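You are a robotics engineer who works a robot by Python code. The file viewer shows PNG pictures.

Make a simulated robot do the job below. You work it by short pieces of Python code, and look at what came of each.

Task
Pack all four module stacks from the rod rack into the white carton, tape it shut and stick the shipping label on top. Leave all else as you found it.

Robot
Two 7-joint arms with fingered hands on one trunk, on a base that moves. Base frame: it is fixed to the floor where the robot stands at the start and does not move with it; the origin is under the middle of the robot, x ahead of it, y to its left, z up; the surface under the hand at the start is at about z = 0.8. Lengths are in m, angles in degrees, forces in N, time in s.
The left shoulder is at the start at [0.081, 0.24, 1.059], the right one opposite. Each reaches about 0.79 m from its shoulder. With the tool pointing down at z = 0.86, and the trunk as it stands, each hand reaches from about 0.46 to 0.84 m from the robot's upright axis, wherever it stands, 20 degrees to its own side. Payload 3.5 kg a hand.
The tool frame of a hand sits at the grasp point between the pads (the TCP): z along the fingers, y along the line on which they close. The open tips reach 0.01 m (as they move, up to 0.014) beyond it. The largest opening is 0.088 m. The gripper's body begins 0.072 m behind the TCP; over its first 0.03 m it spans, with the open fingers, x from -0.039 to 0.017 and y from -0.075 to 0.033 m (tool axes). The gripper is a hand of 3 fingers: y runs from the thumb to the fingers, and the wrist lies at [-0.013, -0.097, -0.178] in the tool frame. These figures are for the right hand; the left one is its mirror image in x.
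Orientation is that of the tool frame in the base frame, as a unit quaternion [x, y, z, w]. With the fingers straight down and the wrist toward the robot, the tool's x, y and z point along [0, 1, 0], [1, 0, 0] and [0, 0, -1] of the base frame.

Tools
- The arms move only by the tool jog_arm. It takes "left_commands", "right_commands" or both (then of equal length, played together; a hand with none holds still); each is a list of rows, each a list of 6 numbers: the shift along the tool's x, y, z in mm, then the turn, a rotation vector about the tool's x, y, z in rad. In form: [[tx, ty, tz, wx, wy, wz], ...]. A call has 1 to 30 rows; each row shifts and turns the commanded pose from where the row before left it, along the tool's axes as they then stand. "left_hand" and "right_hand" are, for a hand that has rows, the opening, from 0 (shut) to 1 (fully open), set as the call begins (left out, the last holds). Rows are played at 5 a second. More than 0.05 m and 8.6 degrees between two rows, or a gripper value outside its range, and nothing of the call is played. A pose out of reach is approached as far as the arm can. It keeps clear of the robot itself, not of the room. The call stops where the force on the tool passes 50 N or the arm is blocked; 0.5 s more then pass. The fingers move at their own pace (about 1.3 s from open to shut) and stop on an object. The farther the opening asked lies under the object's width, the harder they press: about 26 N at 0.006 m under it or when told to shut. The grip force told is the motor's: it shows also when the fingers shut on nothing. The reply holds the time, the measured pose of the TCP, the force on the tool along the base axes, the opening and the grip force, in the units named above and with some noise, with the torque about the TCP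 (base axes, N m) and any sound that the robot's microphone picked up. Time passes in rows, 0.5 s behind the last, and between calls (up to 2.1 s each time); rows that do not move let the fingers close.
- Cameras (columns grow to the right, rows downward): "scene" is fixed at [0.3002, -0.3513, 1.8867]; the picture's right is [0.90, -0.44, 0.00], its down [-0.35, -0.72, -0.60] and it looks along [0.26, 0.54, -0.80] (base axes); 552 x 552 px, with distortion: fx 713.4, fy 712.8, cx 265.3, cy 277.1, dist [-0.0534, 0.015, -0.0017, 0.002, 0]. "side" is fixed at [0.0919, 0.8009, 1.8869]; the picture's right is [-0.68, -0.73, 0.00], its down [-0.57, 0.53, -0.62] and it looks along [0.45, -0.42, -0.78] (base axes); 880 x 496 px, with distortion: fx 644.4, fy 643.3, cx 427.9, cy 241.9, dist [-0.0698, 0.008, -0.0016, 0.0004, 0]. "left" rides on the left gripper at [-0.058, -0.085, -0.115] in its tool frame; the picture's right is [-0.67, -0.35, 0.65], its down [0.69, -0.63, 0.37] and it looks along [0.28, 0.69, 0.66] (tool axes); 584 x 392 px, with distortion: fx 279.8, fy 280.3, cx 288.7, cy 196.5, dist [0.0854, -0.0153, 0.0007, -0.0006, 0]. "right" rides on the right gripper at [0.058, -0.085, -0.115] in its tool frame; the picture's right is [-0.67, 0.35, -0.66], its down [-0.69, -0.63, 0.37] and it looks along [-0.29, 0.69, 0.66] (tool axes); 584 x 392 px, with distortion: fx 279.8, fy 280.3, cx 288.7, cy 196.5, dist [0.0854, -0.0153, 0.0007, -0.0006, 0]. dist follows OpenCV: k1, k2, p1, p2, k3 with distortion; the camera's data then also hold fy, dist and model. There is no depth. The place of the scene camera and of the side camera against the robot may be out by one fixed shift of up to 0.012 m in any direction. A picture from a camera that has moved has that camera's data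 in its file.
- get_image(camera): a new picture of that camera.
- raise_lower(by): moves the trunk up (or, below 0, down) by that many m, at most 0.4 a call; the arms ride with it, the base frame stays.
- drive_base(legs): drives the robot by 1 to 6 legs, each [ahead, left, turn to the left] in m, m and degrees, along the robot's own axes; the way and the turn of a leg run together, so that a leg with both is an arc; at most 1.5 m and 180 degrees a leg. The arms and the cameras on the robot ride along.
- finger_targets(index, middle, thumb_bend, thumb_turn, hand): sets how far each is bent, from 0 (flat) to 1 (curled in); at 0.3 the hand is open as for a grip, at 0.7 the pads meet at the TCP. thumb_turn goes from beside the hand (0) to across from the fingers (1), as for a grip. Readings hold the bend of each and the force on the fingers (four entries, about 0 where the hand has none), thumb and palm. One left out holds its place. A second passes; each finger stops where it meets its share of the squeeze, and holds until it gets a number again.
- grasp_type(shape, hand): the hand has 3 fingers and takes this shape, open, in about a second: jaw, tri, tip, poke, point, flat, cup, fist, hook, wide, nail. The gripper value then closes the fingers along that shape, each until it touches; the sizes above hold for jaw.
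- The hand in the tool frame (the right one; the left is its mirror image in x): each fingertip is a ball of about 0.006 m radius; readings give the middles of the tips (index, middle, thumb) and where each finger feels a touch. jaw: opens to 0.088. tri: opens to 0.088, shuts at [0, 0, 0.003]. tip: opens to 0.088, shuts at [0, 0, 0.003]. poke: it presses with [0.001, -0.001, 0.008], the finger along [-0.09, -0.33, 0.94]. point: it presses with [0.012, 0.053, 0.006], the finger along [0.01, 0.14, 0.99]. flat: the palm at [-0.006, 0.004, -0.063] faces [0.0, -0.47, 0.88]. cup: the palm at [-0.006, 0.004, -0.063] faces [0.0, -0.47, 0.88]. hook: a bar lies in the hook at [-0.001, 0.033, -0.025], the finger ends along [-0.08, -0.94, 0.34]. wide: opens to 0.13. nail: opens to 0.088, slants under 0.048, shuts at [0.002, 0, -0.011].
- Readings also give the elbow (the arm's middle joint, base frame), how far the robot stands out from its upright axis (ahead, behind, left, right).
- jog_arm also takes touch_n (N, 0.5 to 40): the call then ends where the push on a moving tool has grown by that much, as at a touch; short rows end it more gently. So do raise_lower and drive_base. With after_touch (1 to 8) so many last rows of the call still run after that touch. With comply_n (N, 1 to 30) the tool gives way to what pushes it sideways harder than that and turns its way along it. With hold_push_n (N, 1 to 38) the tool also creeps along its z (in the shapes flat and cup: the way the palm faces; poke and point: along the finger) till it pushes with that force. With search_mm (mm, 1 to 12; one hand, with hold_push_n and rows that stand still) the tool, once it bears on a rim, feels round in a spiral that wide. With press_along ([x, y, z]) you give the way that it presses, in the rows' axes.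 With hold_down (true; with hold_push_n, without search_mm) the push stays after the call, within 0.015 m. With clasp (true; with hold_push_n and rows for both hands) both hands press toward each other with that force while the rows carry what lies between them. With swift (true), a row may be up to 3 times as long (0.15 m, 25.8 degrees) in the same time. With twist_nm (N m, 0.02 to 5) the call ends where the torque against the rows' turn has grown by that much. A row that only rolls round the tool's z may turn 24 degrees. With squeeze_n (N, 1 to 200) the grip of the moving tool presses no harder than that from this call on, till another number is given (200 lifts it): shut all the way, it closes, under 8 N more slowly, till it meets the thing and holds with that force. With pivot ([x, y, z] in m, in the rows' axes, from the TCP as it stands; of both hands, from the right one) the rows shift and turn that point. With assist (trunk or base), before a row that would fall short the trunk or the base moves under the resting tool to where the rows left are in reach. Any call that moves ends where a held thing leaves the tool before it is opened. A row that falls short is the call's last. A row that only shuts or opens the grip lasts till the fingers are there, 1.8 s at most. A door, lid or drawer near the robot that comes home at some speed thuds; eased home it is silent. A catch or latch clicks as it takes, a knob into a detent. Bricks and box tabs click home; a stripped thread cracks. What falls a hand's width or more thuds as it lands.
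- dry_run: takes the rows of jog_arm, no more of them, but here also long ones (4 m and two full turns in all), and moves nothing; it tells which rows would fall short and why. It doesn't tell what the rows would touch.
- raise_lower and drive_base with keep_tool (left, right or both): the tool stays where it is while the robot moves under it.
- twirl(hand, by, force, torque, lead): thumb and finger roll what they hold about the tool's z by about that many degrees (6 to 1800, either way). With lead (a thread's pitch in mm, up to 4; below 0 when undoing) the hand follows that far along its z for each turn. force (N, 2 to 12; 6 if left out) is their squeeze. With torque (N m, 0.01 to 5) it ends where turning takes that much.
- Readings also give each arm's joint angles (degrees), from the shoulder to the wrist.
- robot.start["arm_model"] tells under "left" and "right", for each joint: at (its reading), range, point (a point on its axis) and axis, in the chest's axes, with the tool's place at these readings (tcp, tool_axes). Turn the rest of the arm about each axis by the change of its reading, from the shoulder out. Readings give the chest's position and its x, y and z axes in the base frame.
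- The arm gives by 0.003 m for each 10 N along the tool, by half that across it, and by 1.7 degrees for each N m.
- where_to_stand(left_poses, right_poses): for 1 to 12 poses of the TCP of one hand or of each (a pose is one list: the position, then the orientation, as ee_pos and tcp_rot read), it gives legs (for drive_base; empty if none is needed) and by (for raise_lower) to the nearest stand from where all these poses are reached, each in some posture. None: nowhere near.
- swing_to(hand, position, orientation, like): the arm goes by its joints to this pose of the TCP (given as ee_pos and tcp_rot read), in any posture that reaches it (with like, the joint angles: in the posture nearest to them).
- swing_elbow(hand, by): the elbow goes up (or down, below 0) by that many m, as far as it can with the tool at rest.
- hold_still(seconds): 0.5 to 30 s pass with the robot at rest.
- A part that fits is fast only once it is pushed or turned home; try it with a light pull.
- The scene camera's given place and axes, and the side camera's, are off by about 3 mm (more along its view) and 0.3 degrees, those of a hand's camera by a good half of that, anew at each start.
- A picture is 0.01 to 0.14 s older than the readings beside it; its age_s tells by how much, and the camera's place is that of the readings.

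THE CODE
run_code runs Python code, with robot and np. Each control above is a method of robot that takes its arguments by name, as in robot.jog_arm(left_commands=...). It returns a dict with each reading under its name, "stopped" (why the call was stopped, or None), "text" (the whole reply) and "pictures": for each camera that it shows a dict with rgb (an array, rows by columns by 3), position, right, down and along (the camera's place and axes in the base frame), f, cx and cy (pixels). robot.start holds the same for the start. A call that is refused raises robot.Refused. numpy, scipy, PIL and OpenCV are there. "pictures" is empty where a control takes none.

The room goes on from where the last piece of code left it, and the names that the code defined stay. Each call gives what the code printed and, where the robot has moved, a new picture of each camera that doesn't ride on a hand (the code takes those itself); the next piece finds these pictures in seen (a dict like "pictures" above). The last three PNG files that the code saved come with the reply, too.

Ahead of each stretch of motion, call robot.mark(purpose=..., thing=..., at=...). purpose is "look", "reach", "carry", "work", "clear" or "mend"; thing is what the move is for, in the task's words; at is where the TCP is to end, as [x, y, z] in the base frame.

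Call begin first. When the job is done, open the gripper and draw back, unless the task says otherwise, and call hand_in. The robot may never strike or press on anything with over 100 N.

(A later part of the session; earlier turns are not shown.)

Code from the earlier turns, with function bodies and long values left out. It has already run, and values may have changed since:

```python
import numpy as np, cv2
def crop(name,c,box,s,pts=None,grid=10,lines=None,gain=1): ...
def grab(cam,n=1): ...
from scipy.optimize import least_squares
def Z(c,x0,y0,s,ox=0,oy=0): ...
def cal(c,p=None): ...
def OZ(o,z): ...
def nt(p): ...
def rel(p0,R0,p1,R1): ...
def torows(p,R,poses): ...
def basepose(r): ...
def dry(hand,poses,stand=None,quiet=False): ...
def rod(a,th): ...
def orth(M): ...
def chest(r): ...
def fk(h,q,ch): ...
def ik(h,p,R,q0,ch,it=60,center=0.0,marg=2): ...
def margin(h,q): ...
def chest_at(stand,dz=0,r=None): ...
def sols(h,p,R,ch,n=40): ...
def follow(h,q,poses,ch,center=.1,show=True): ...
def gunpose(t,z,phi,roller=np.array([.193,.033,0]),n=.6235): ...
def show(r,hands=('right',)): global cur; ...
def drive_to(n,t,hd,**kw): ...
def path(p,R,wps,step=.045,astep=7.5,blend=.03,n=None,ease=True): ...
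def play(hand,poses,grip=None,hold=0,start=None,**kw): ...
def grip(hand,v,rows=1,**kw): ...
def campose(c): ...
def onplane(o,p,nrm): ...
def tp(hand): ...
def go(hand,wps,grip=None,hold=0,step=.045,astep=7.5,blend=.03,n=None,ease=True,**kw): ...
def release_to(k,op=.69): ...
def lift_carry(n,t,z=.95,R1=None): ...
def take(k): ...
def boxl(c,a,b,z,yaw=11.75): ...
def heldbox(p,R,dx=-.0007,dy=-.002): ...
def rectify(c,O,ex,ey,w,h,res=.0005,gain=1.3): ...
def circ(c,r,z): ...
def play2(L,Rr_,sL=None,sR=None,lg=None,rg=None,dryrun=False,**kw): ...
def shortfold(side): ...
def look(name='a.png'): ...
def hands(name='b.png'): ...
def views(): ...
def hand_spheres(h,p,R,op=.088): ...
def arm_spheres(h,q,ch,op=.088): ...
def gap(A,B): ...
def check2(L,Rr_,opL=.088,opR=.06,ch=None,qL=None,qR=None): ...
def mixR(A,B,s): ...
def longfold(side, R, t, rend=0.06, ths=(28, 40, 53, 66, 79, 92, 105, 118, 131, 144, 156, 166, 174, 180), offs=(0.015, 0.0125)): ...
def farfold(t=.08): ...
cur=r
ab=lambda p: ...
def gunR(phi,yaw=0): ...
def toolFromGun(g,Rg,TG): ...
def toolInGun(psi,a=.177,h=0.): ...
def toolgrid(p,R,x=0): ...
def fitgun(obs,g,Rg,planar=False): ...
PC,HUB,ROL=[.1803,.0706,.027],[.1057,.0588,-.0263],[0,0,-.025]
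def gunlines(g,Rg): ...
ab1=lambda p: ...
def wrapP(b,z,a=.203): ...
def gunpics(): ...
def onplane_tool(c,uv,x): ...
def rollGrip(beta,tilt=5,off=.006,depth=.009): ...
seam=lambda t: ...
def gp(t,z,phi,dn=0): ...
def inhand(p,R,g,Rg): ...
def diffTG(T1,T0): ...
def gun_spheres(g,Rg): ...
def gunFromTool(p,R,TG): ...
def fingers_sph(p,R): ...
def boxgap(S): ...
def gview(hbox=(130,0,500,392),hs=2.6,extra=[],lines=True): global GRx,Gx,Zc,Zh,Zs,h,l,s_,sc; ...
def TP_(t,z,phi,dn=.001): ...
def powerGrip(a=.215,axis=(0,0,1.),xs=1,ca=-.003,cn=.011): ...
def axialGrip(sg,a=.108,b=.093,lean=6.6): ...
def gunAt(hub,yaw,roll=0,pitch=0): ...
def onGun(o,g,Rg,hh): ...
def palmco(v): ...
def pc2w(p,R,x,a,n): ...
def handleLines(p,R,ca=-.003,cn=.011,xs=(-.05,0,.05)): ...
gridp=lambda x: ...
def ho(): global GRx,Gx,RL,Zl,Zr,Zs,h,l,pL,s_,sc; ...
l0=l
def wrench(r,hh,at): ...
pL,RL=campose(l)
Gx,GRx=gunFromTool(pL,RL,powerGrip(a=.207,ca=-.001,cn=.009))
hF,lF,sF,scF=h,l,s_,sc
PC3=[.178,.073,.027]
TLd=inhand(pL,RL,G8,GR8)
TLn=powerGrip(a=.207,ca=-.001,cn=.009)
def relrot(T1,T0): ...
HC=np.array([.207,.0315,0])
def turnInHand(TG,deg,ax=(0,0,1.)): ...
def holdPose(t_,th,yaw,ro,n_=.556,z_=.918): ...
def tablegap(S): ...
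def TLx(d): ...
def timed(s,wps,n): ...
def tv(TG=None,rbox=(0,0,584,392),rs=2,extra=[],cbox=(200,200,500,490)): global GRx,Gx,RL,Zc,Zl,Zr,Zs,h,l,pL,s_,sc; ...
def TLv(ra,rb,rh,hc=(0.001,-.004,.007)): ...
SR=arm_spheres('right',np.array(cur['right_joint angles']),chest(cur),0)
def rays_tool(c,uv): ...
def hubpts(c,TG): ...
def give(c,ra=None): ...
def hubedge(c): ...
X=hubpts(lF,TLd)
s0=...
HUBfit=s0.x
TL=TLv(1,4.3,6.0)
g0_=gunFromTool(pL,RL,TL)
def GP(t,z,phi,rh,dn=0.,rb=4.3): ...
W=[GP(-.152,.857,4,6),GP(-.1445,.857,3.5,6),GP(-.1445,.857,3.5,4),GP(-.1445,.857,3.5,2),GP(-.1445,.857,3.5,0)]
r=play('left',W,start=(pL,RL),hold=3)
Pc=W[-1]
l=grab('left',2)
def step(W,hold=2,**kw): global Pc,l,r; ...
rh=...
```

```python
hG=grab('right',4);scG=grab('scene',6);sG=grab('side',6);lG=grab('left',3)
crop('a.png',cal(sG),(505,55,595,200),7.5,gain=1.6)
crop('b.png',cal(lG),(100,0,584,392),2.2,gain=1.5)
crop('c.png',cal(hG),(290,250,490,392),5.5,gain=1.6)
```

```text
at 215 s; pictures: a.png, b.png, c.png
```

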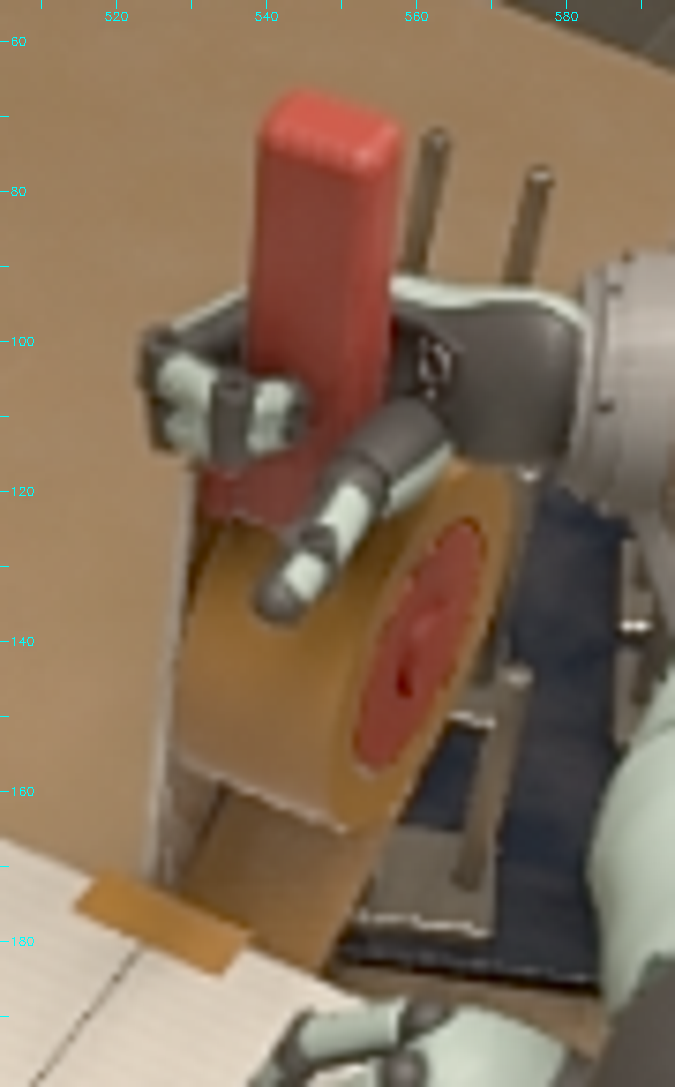

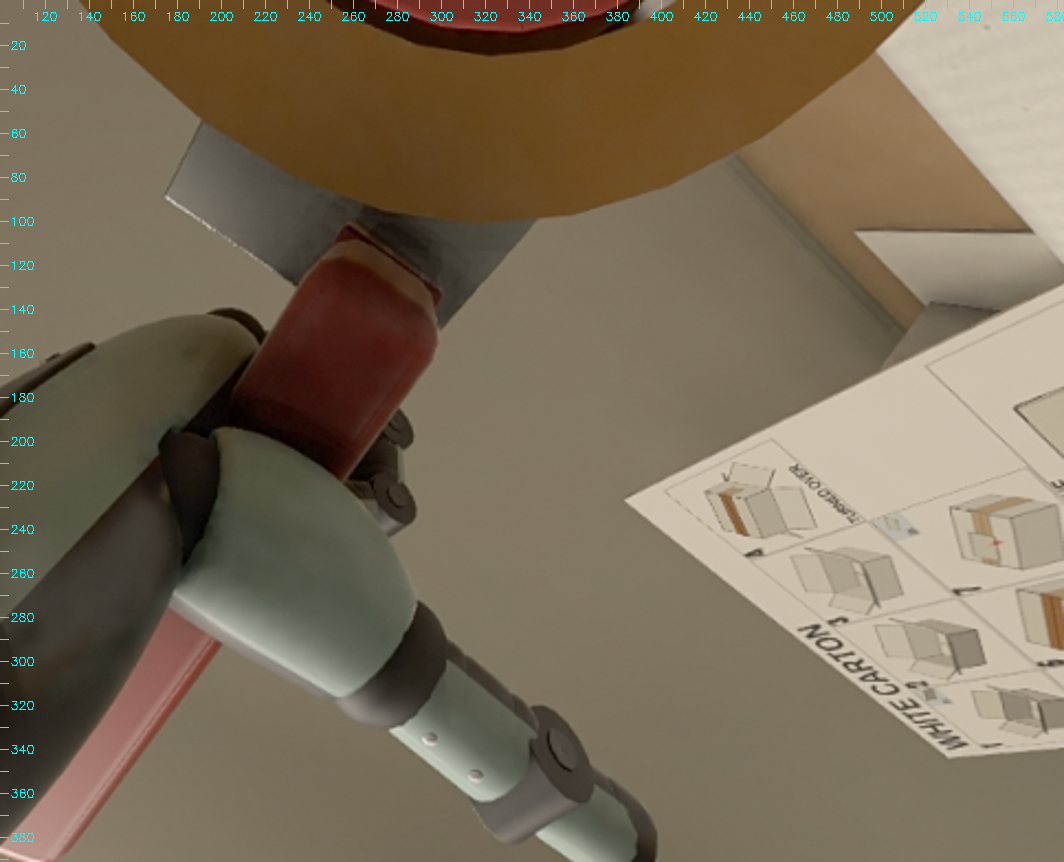

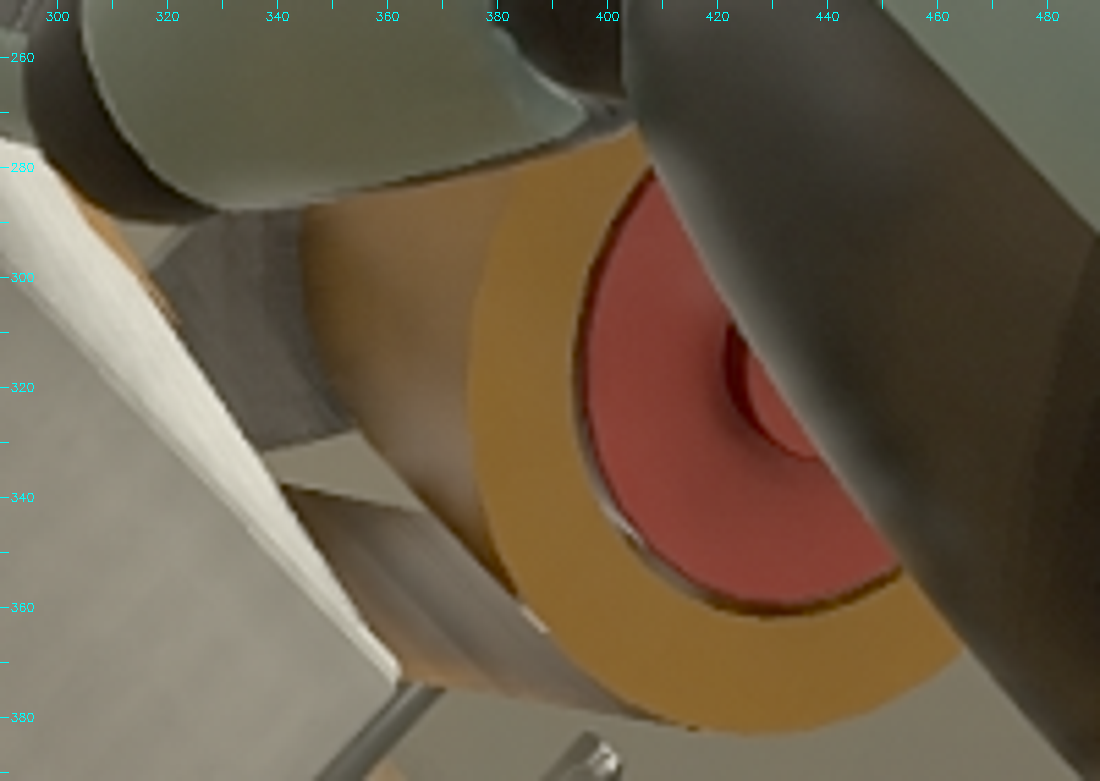

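```python
Zs=Z(sG,505,55,7.5);Zl=Z(lG,100,0,2.2);Zr=Z(hG,290,250,5.5);Zc=Z(scG,250,260,3.6)
HE=[.289,.0315,0];HUB0=[.1057,.0588,-.022]
GA,GRA=fitgun([(Zs(332,126),HE),(Zs(421,645),HUB0),(Zl(165,197),PC3),(Zc(569,297),HE),(Zc(656,520),PC3),(Zr(803,372),HUB)],Gx,GRx)
pL,RL=campose(lG);TLa=inhand(pL,RL,GA,GRA)
print('in hand',relrot(TLa,TLn),palmco(RL.T@(GA+GRA@HC-pL)),'roller',nt(GA),'axis',nt(GRA[:,2]),'A',nt(GRA[:,0]),'HC',nt(GA+GRA@HC))
crop('a.png',cal(sG),(505,55,595,200),7.5,gain=1.6,lines=gunlines(GA,GRA))
crop('b.png',cal(lG),(100,0,584,392),2.2,gain=1.5,lines=gunlines(GA,GRA)[3:5]+[gunlines(GA,GRA)[2][i:j] for i,j in((0,6),(14,21))])
crop('c.png',cal(hG),(290,250,490,392),5.5,gain=1.6,lines=gunlines(GA,GRA))
```

```text
px res [-0.2  2.6 -1.9 -1.5  0.8 -1.3 -1.2  2.   1.3  1.   2.5 -3.7]
in hand [-0.8  1.7 -7.9] [ 0.0017 -0.003   0.0074] roller [ 0.6162 -0.1523  0.8587] axis [ 0.9988  0.0086 -0.0479] A [0.0469 0.0919 0.9947] HC [ 0.6263 -0.1647  1.0675]
at 215 s; pictures: a.png, b.png, c.png
```

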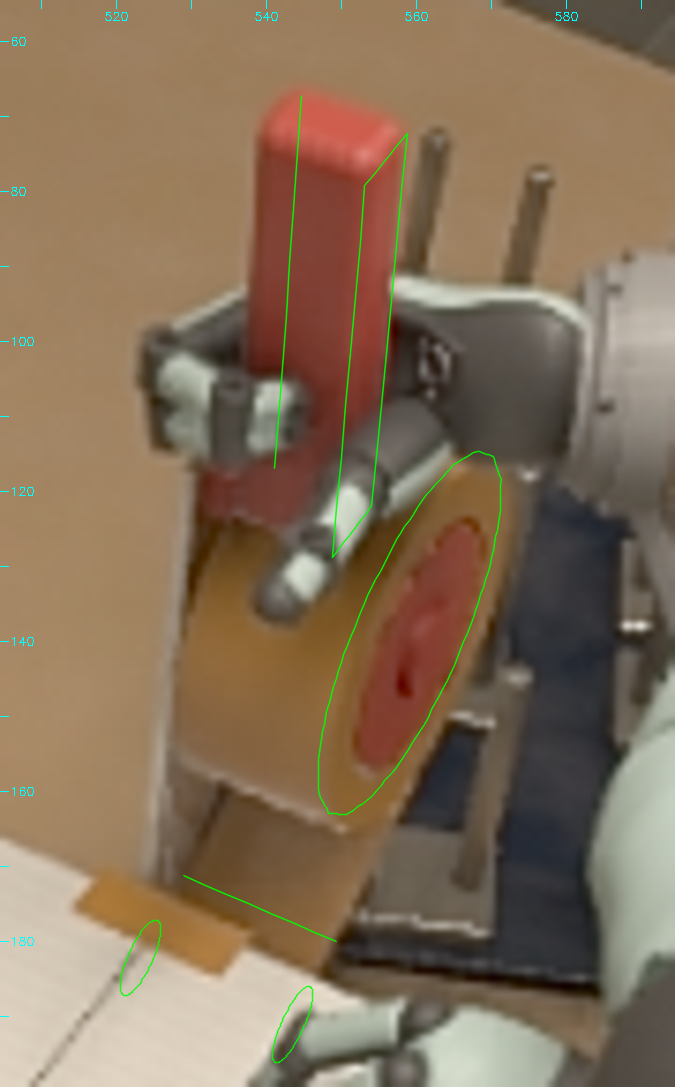

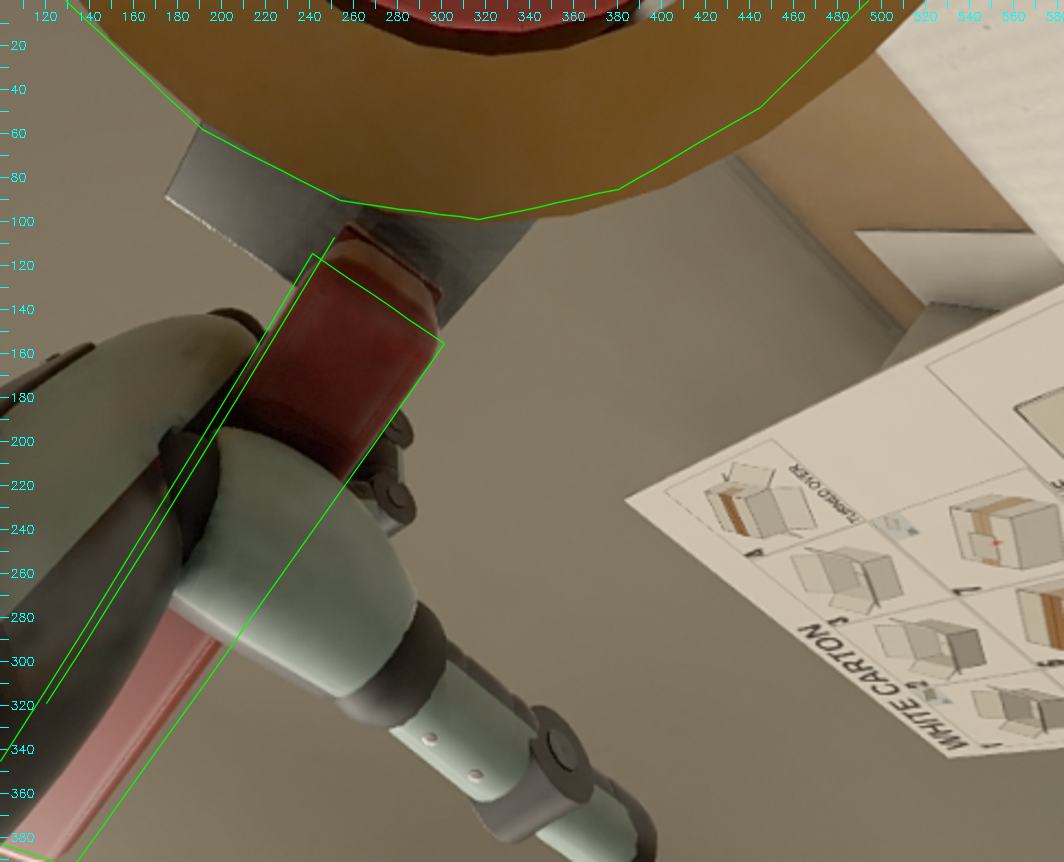

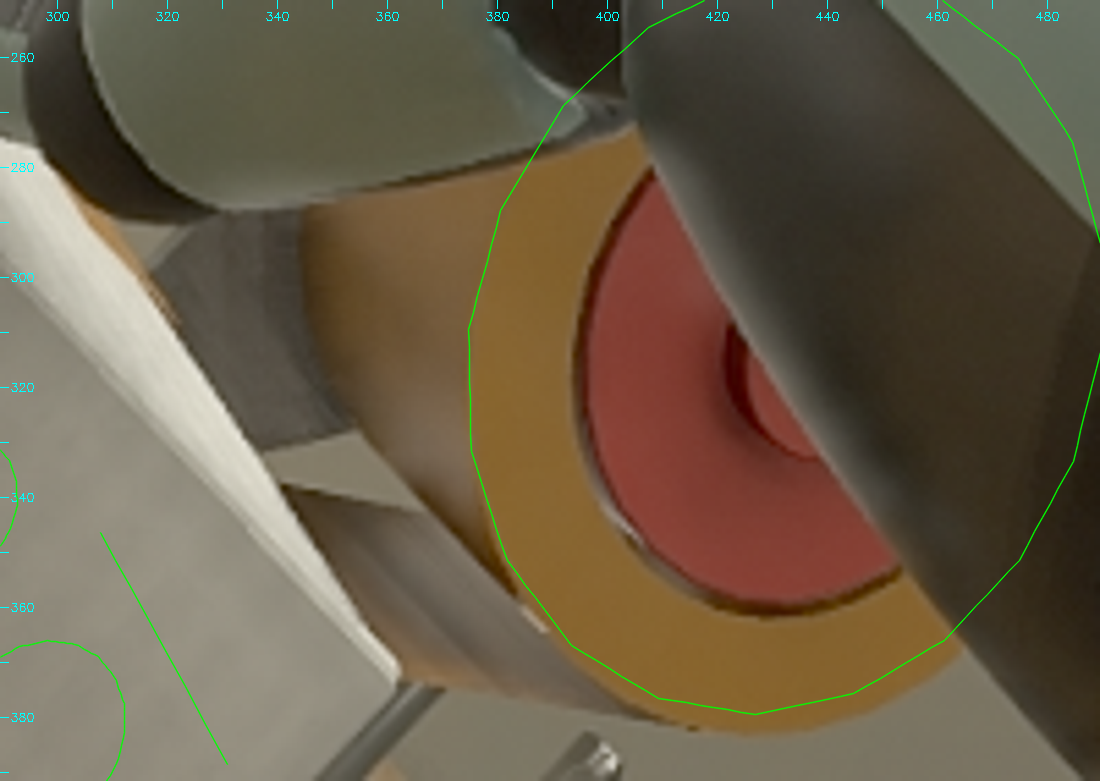

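```python
W=[GP(-.1445,z,ph,rh,rb=rb) for z,ph,rh,rb in[(.858,3.5,-9,3.7),(.863,3.7,-10,3),(.870,4,-10.5,2.2),(.877,4.5,-10.5,1.5),(.884,5,-10.5,1),(.890,5.5,-10.5,.7)]]
step(W,hold=2)
print(nt(np.array(r['left_force'])))
tv(TLv(0,1,-9.5),rbox=(230,150,584,392),rs=3,cbox=(250,260,520,540))
```

```text
t 216.5 stopped: None | base [0.0235, -0.1144, 11.8]
left ntz [ 0.6536 -0.1076  1.1019] z [0.45 0.89 0.05] y [ 0.89 -0.45 -0.05] F [ 0.4 -5.5 -5.1] M [-0.65 -0.17  0.26] w 0.0551 g 41.5 ff [30.0, 19.6, 0.0, 0.0, 16.0, 16.6] q [ 116   19  -83   74   62 -131   50]
  > left_mean force: [0.47, -4.88, -4.51]
  > left_touch: [[-0.0087, 0.0189, -0.062], [0.0081, -0.0073, -0.0469], [-0.0088, -0.0207, -0.0605]]
  > right_mean force: [-0.61, 0.58, 11.39]
  > right_still pressing with: 12
  > left joints allow a turn about the tool's z of: [60.0, -80.0]
  > heard: rip
give (array([ -4.7, -11.7]), 0.0) F [-0.53 -4.87 -4.51] right [-0.48  0.69 11.39]
[ 0.3941 -5.4941 -5.1   ]
model roller [ 0.6248 -0.1484  0.8899] axis [1.   0.02 0.  ] phi 5.8
at 216 s; pictures: scene, side, a.png, b.png, c.png
```

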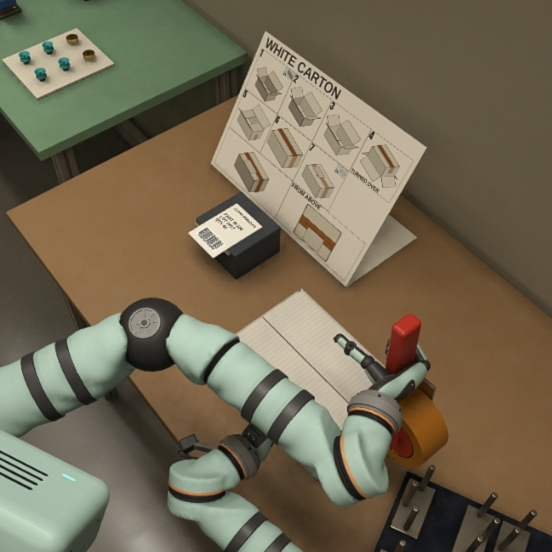

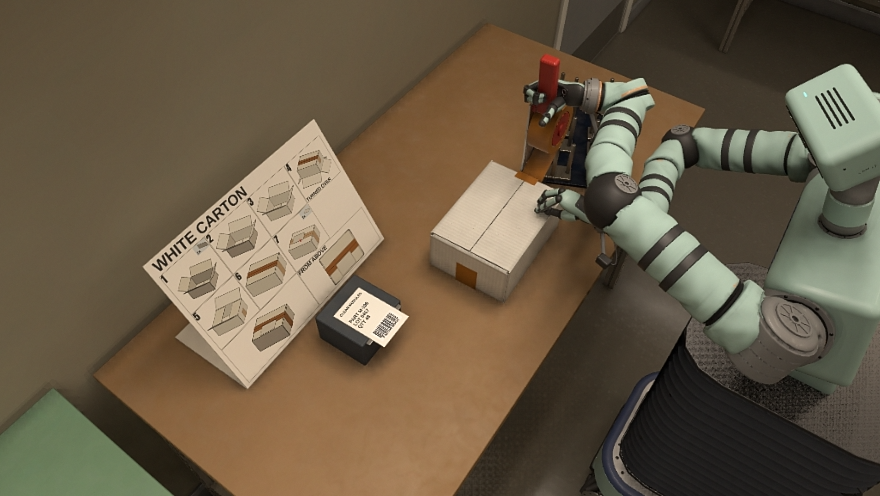

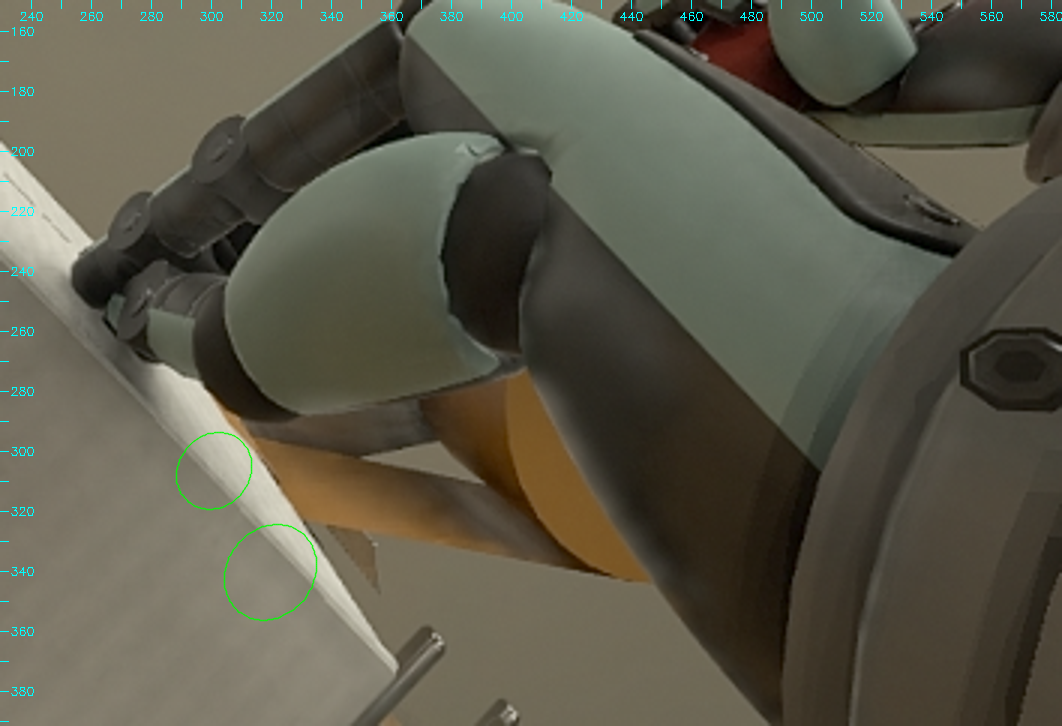

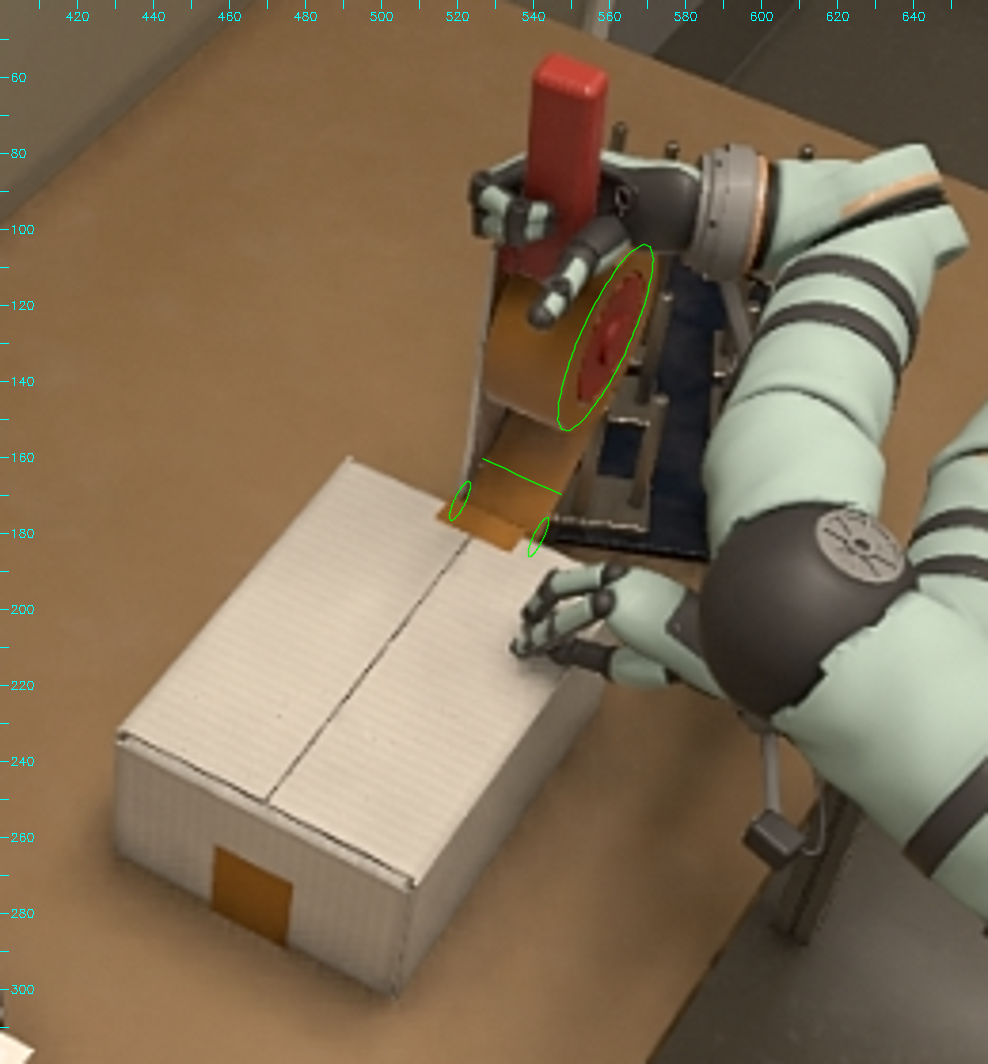

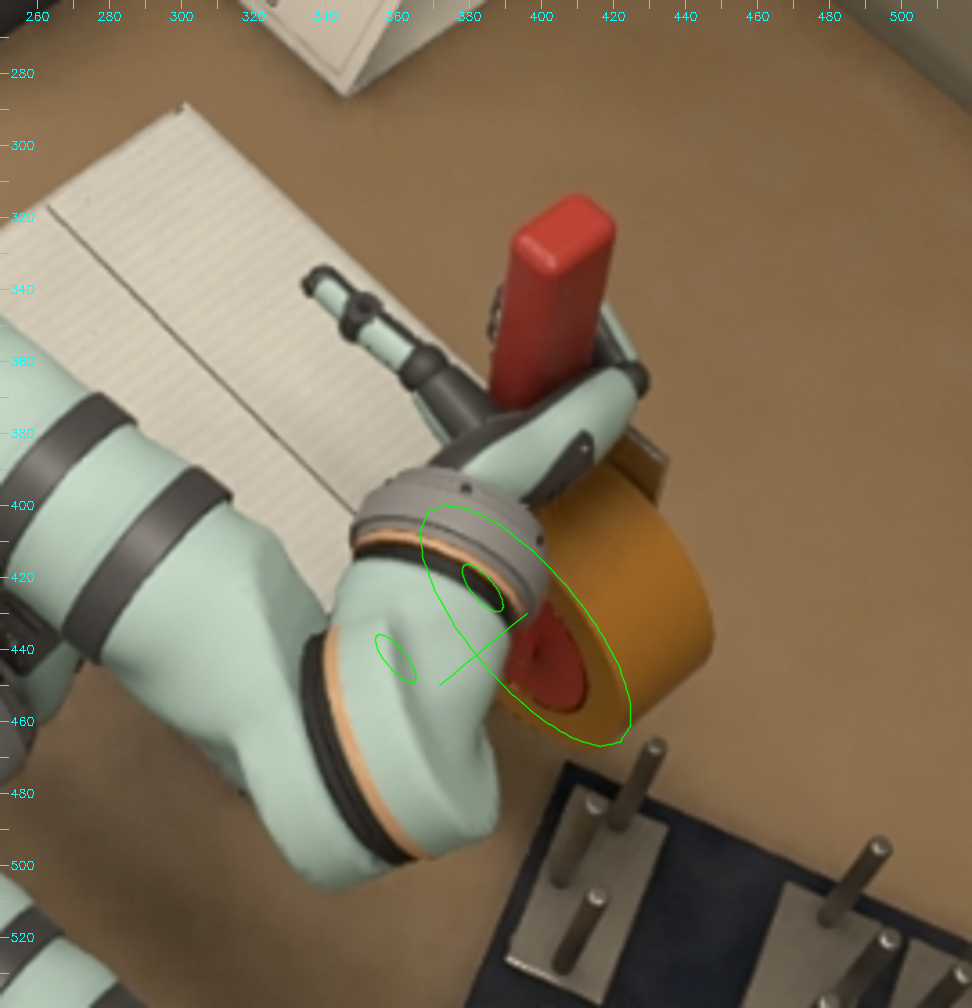

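```python
pts=[(-.1445,.894,7,-10.5),(-.1445,.899,10.5,-10.5),(-.144,.904,15,-10.3),(-.1428,.909,19.5,-10),(-.1405,.9132,24,-9.6),(-.137,.9162,28,-9.2),(-.132,.9176,32,-8.8),(-.126,.918,35.5,-8.5),(-.118,.918,38.5,-8.3),(-.109,.918,41,-8.3),(-.099,.918,43,-8.3),(-.092,.918,44,-8.3)]
W=[GP(*x,rb=1.2) for x in pts]
w,m,q=follow('left',np.array(cur['left_joint angles']),W,chest(cur),show=False)
print(w,m,[gap(arm_spheres('left',x,chest(cur),0),SR)[0] for x in q],max(np.linalg.norm(x[:3]) for x in torows(*Pc,W)))
step(W,hold=2)
tv(TLv(0,1.2,-7.5),rbox=(130,50,584,392),rs=2.4,cbox=(200,200,480,490))
```

```text
2.1687558693718828e-11 34.10601990240568 [0.075, 0.071, 0.066, 0.061, 0.056, 0.051, 0.045, 0.041, 0.039, 0.04, 0.04, 0.043] 18.680676526344
t 219.5 stopped: None | base [0.0235, -0.1144, 11.8]
left ntz [0.6452 0.0723 1.0614] z [ 0.46  0.71 -0.53] y [ 0.89 -0.38  0.26] F [0.1 0.3 1.9] M [-0.5   0.02 -0.04] w 0.0551 g 34.4 ff [25.2, 14.4, 0.0, 0.0, 13.4, 15.3] q [ 102   56  -69  107   64 -117   71]
  > left_mean force: [0.18, -0.34, 2.05]
  > left_touch: [[-0.0088, 0.0192, -0.0623], [0.0082, -0.0061, -0.0476], [-0.0081, -0.0196, -0.0615]]
  > right_mean force: [0.62, -2.16, 12.5]
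  > right_still pressing with: 12
  > left joints allow a turn about the tool's z of: [150.0, -110.0]
  > heard: rip, rip
give (array([-4.7, -5.9]), 0.68) F [ 0.11 -0.37  2.05] right [ 0.17 -2.24 12.5 ]
model roller [ 0.6186 -0.0886  0.9233] axis [1.    0.017 0.001] phi 44.1
at 220 s; pictures: scene, side, a.png, b.png, c.png
```

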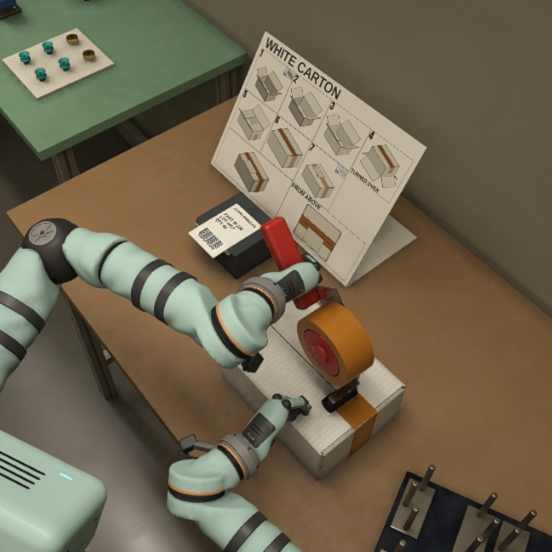

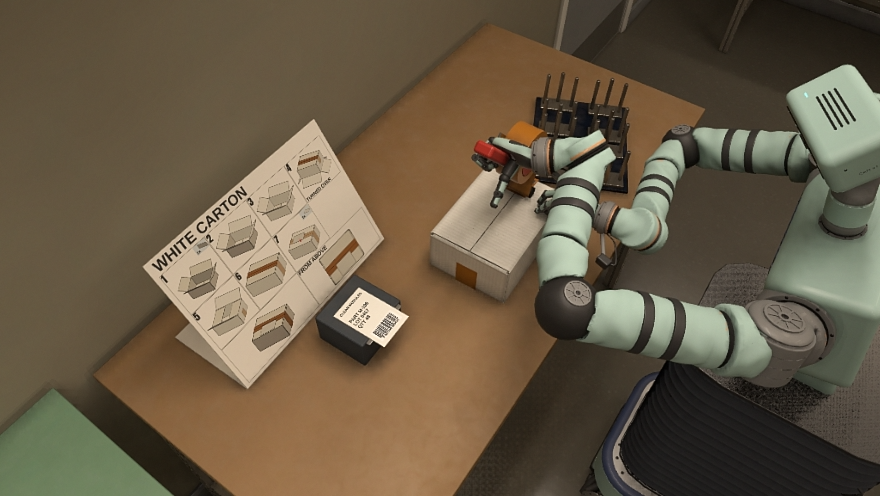

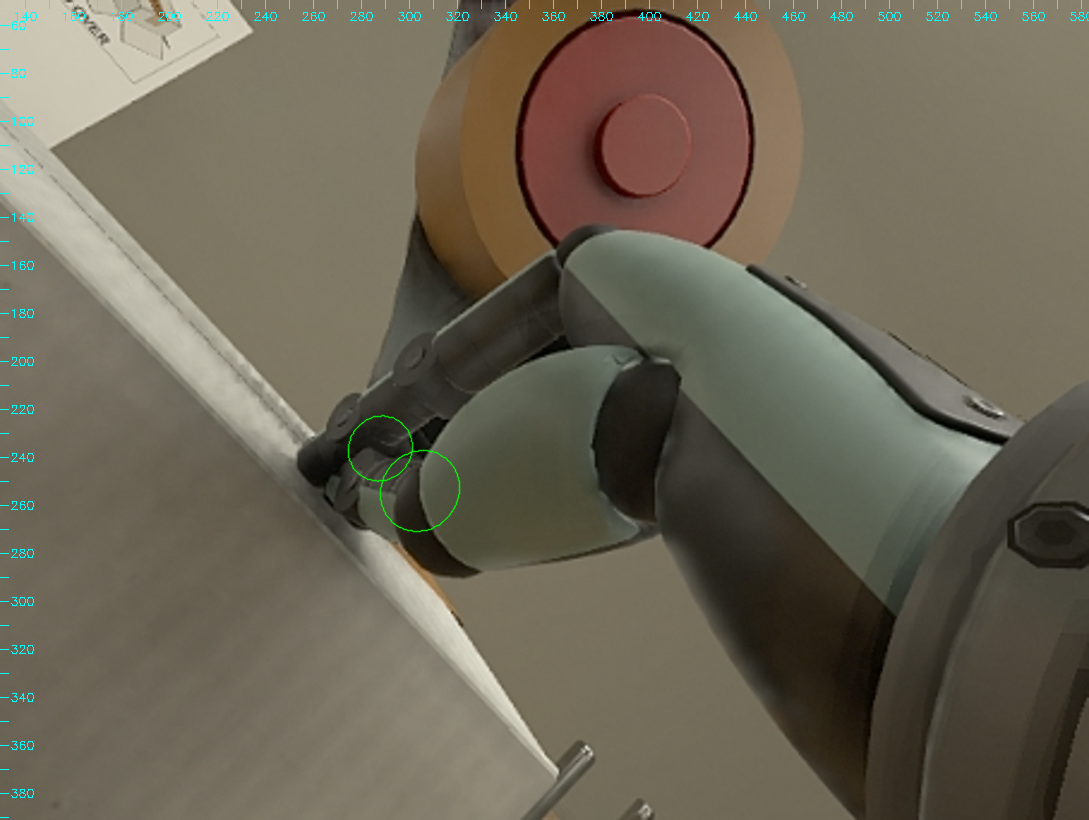

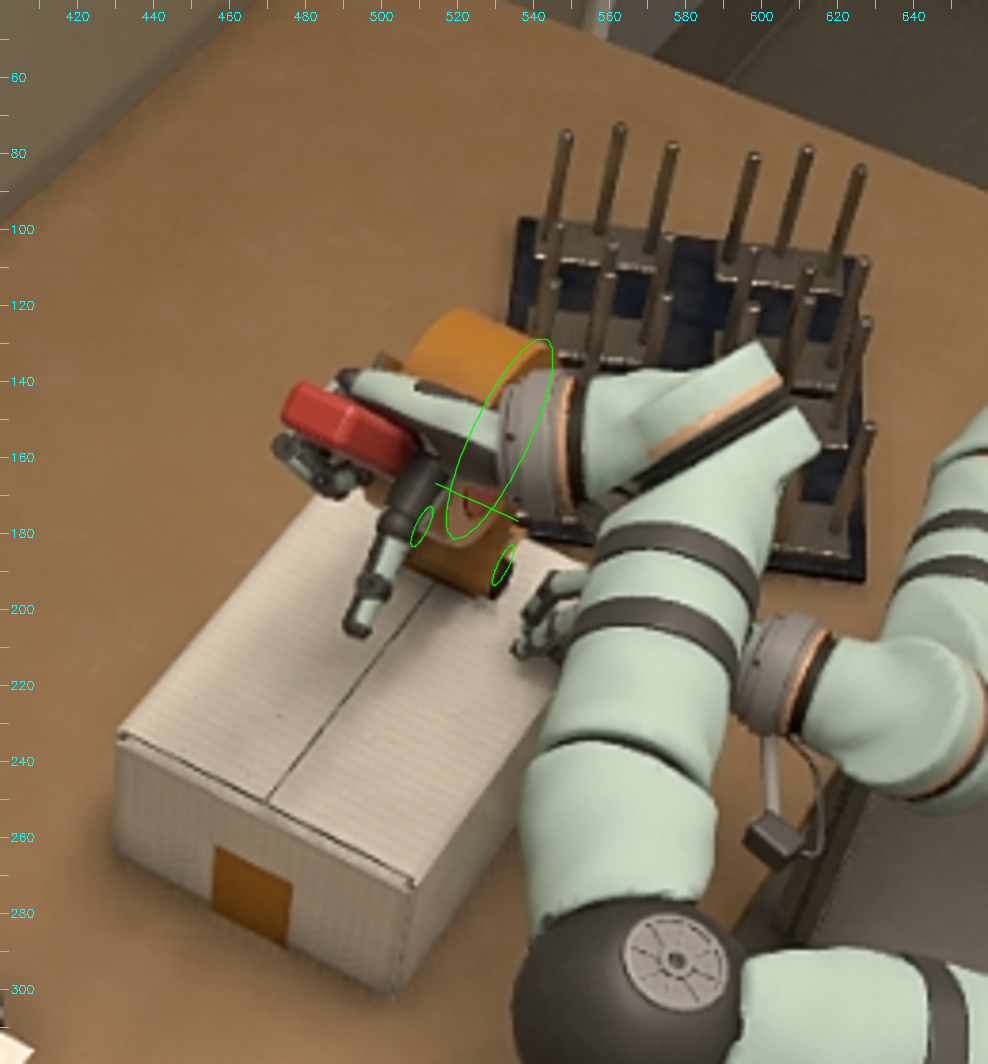

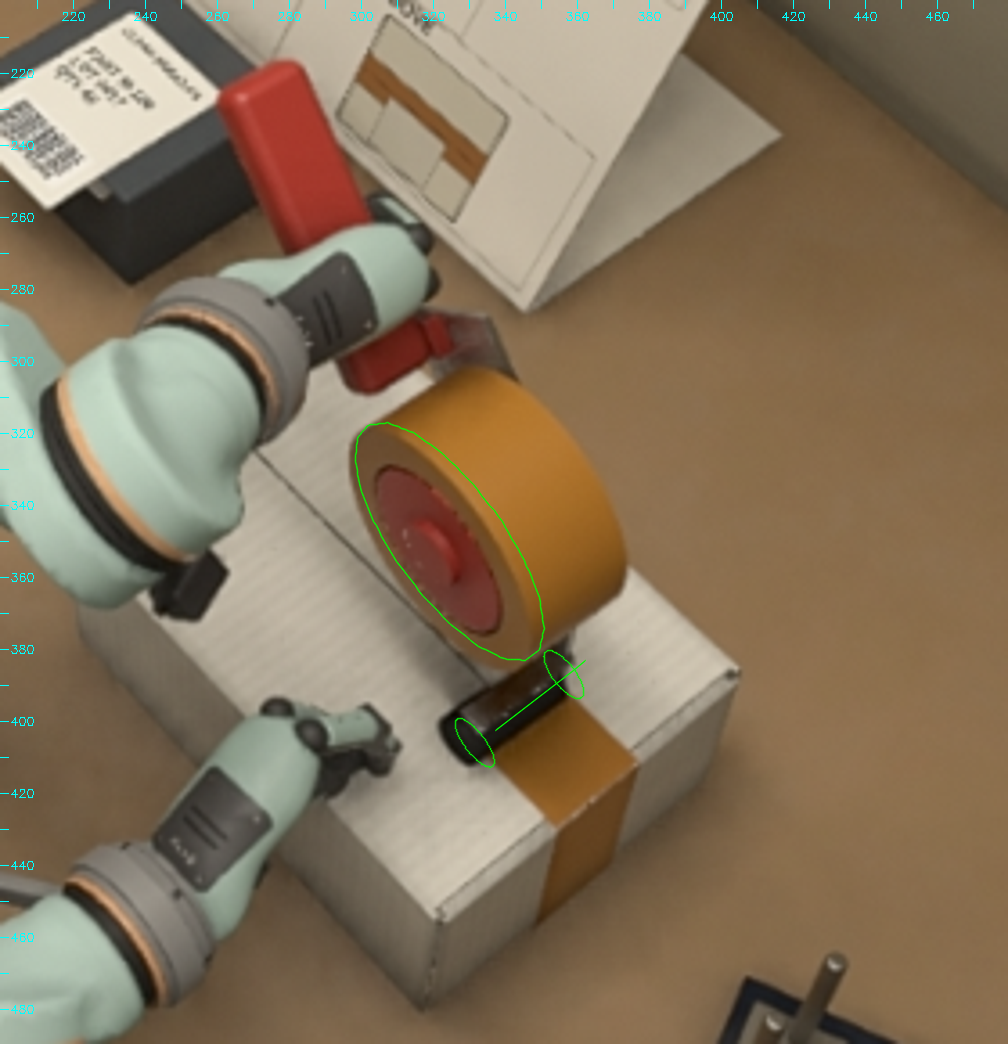

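```python
e=nt(OZ(Zc(460,737),.918));print('roller end',e,'centre n',e[0]+.025,'seam',seam(e[1]))
dn=float(np.clip(seam(e[1])-(e[0]+.025),-.008,.008))
ts=[-.086,-.076,-.064,-.052,-.04,-.028,-.016,-.004,.008,.02,.03,.036]
W=[GP(t_,.9175,44+i*.4,max(-8.3-.6*(i+1),-9.8),dn=dn*min(1,(i+1)/4),rb=1.2) for i,t_ in enumerate(ts)]
w,m,q=follow('left',np.array(cur['left_joint angles']),W,chest(cur),show=False)
print(w,m,min(gap(arm_spheres('left',x,chest(cur),0),SR)[0] for x in q))
step(W,hold=2)
tv(TLv(0,1.2,-7.5),rbox=(0,0,400,300),rs=2.6,cbox=(150,160,440,490))
```

```text
roller end [ 0.5926 -0.0819  0.918 ] centre n 0.6176394387804394 seam 0.6228881379377412
9.100701344667847e-12 32.77126977000982 0.044
t 222.7 stopped: None | base [0.0235, -0.1144, 11.8]
left ntz [0.645  0.2092 1.0472] z [ 0.46  0.68 -0.57] y [ 0.89 -0.36  0.29] F [ 0.2 -0.2  0.1] M [-0.51 -0.03  0.03] w 0.0551 g 36.6 ff [25.7, 15.5, 0.0, 0.0, 13.6, 17.7] q [ 93  79 -66 112  55 -91  58]
  > left_mean force: [0.18, -0.17, 1.47]
  > left_touch: [[-0.009, 0.0188, -0.0624], [0.0083, -0.0064, -0.0478], [-0.0083, -0.0203, -0.0607]]
  > right_mean force: [0.79, -1.78, 11.4]
  > right_still pressing with: 12
  > left joints allow a turn about the tool's z of: [280.0, -150.0]
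  > heard: rip, rip
Traceback (most recent call last):
  File "code122", line 7, in <module>
    step(W,hold=2)
    ~~~~^^^^^^^^^^
  File "code116", line 4, in step
    l=grab('left',2);print('give',give(l),'F',nt(np.array(r.get('left_mean force',r['left_force']))).round(2),'right',nt(np.array(r.get('right_mean force',r['right_force']))).round(2))
                                  ~~~~^^^
  File "code114", line 18, in give
    O0,D0=rays_tool(c,hubedge(c))
          ~~~~~~~~~^^^^^^^^^^^^^^
  File "code114", line 9, in rays_tool
    K=np.array([[cc['f'],0,cc['cx']],[0,cc.get('fy',cc['f']),cc['cy']],[0,0,1]]);xy=cv2.undistortPoints(uv.reshape(-1,1,2),K,np.array(cc['dist']))[:,0]
                                                                                    ~~~~~~~~~~~~~~~~~~~^^^^^^^^^^^^^^^^^^^^^^^^^^^^^^^^^^^^^^^^^^^
cv2.error: OpenCV(4.12.0) /io/opencv/modules/calib3d/src/undistort.dispatch.cpp:347: error: (-215:Assertion failed) CV_IS_MAT(_src) && CV_IS_MAT(_dst) && (_src->rows == 1 || _src->cols == 1) && (_dst->rows == 1 || _dst->cols == 1) && _src->cols + _src->rows - 1 == _dst->rows + _dst->cols - 1 && (CV_MAT_TYPE(_src->type) == CV_32FC2 || CV_MAT_TYPE(_src->type) == CV_64FC2) && (CV_MAT_TYPE(_dst->type) == CV_32FC2 || CV_MAT_TYPE(_dst->type) == CV_64FC2) in function 'cvUndistortPointsInternal'
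at 223 s; pictures: scene, side
```

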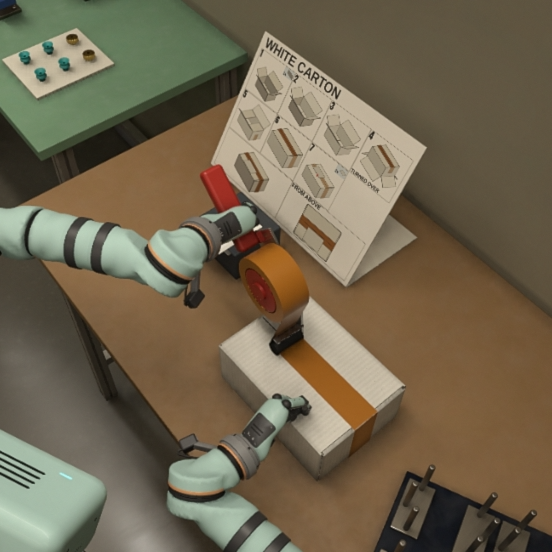

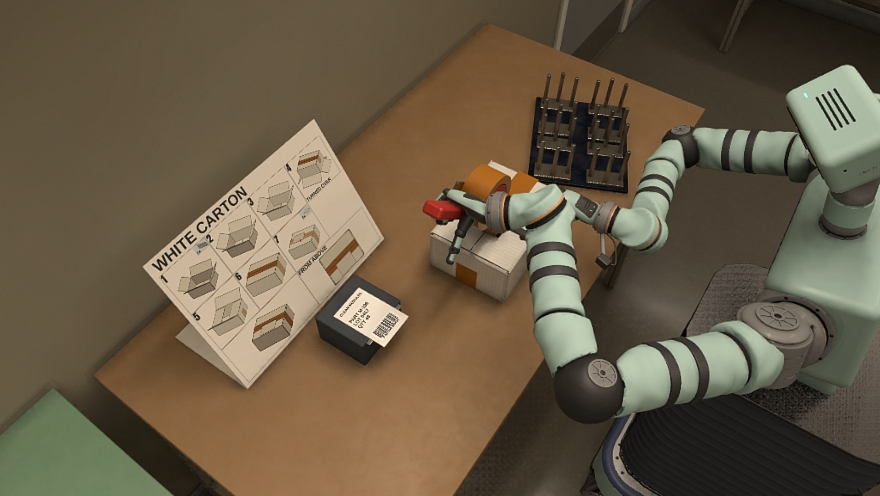

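```python
def step(W,hold=2,**kw):
    global Pc,r
    r=play('left',W,start=Pc,hold=hold,**kw);Pc=W[-1]
    F=nt(np.array(r.get('left_mean force',r['left_force'])));print('contact F',(F+[0,0,4.1]).round(2),'right',nt(np.array(r.get('right_mean force',r['right_force']))).round(2))
    return r
tv(TLv(0,1.2,-7.5),rbox=(0,0,300,220),rs=3.6,cbox=(150,160,440,490))
Zs0=Z(sG,400,40,3.8)
for nm,u,z_ in [('tape bottom far',(211,907),.8),('tape bottom near',(288,946),.8),('NL bottom',(396,998),.8),('FL bottom',(117,849),.8),('NL top',(413,885),.904),('FL top',(121,738),.904),('seam end',(266,802),.906)]: print(nm,nt(OZ(Zs0(*u),z_)))
```

```text
model roller [0.6201 0.0397 0.9202] axis [1.    0.022 0.002] phi 47.3
tape bottom far [0.6412 0.1127 0.8   ]
tape bottom near [0.5936 0.1101 0.8   ]
NL bottom [0.5295 0.1051 0.8   ]
FL bottom [0.7048 0.1102 0.8   ]
NL top [0.5305 0.107  0.904 ]
FL top [0.7006 0.1139 0.904 ]
seam end [0.6166 0.107  0.906 ]
at 223 s; pictures: a.png, b.png, c.png
```

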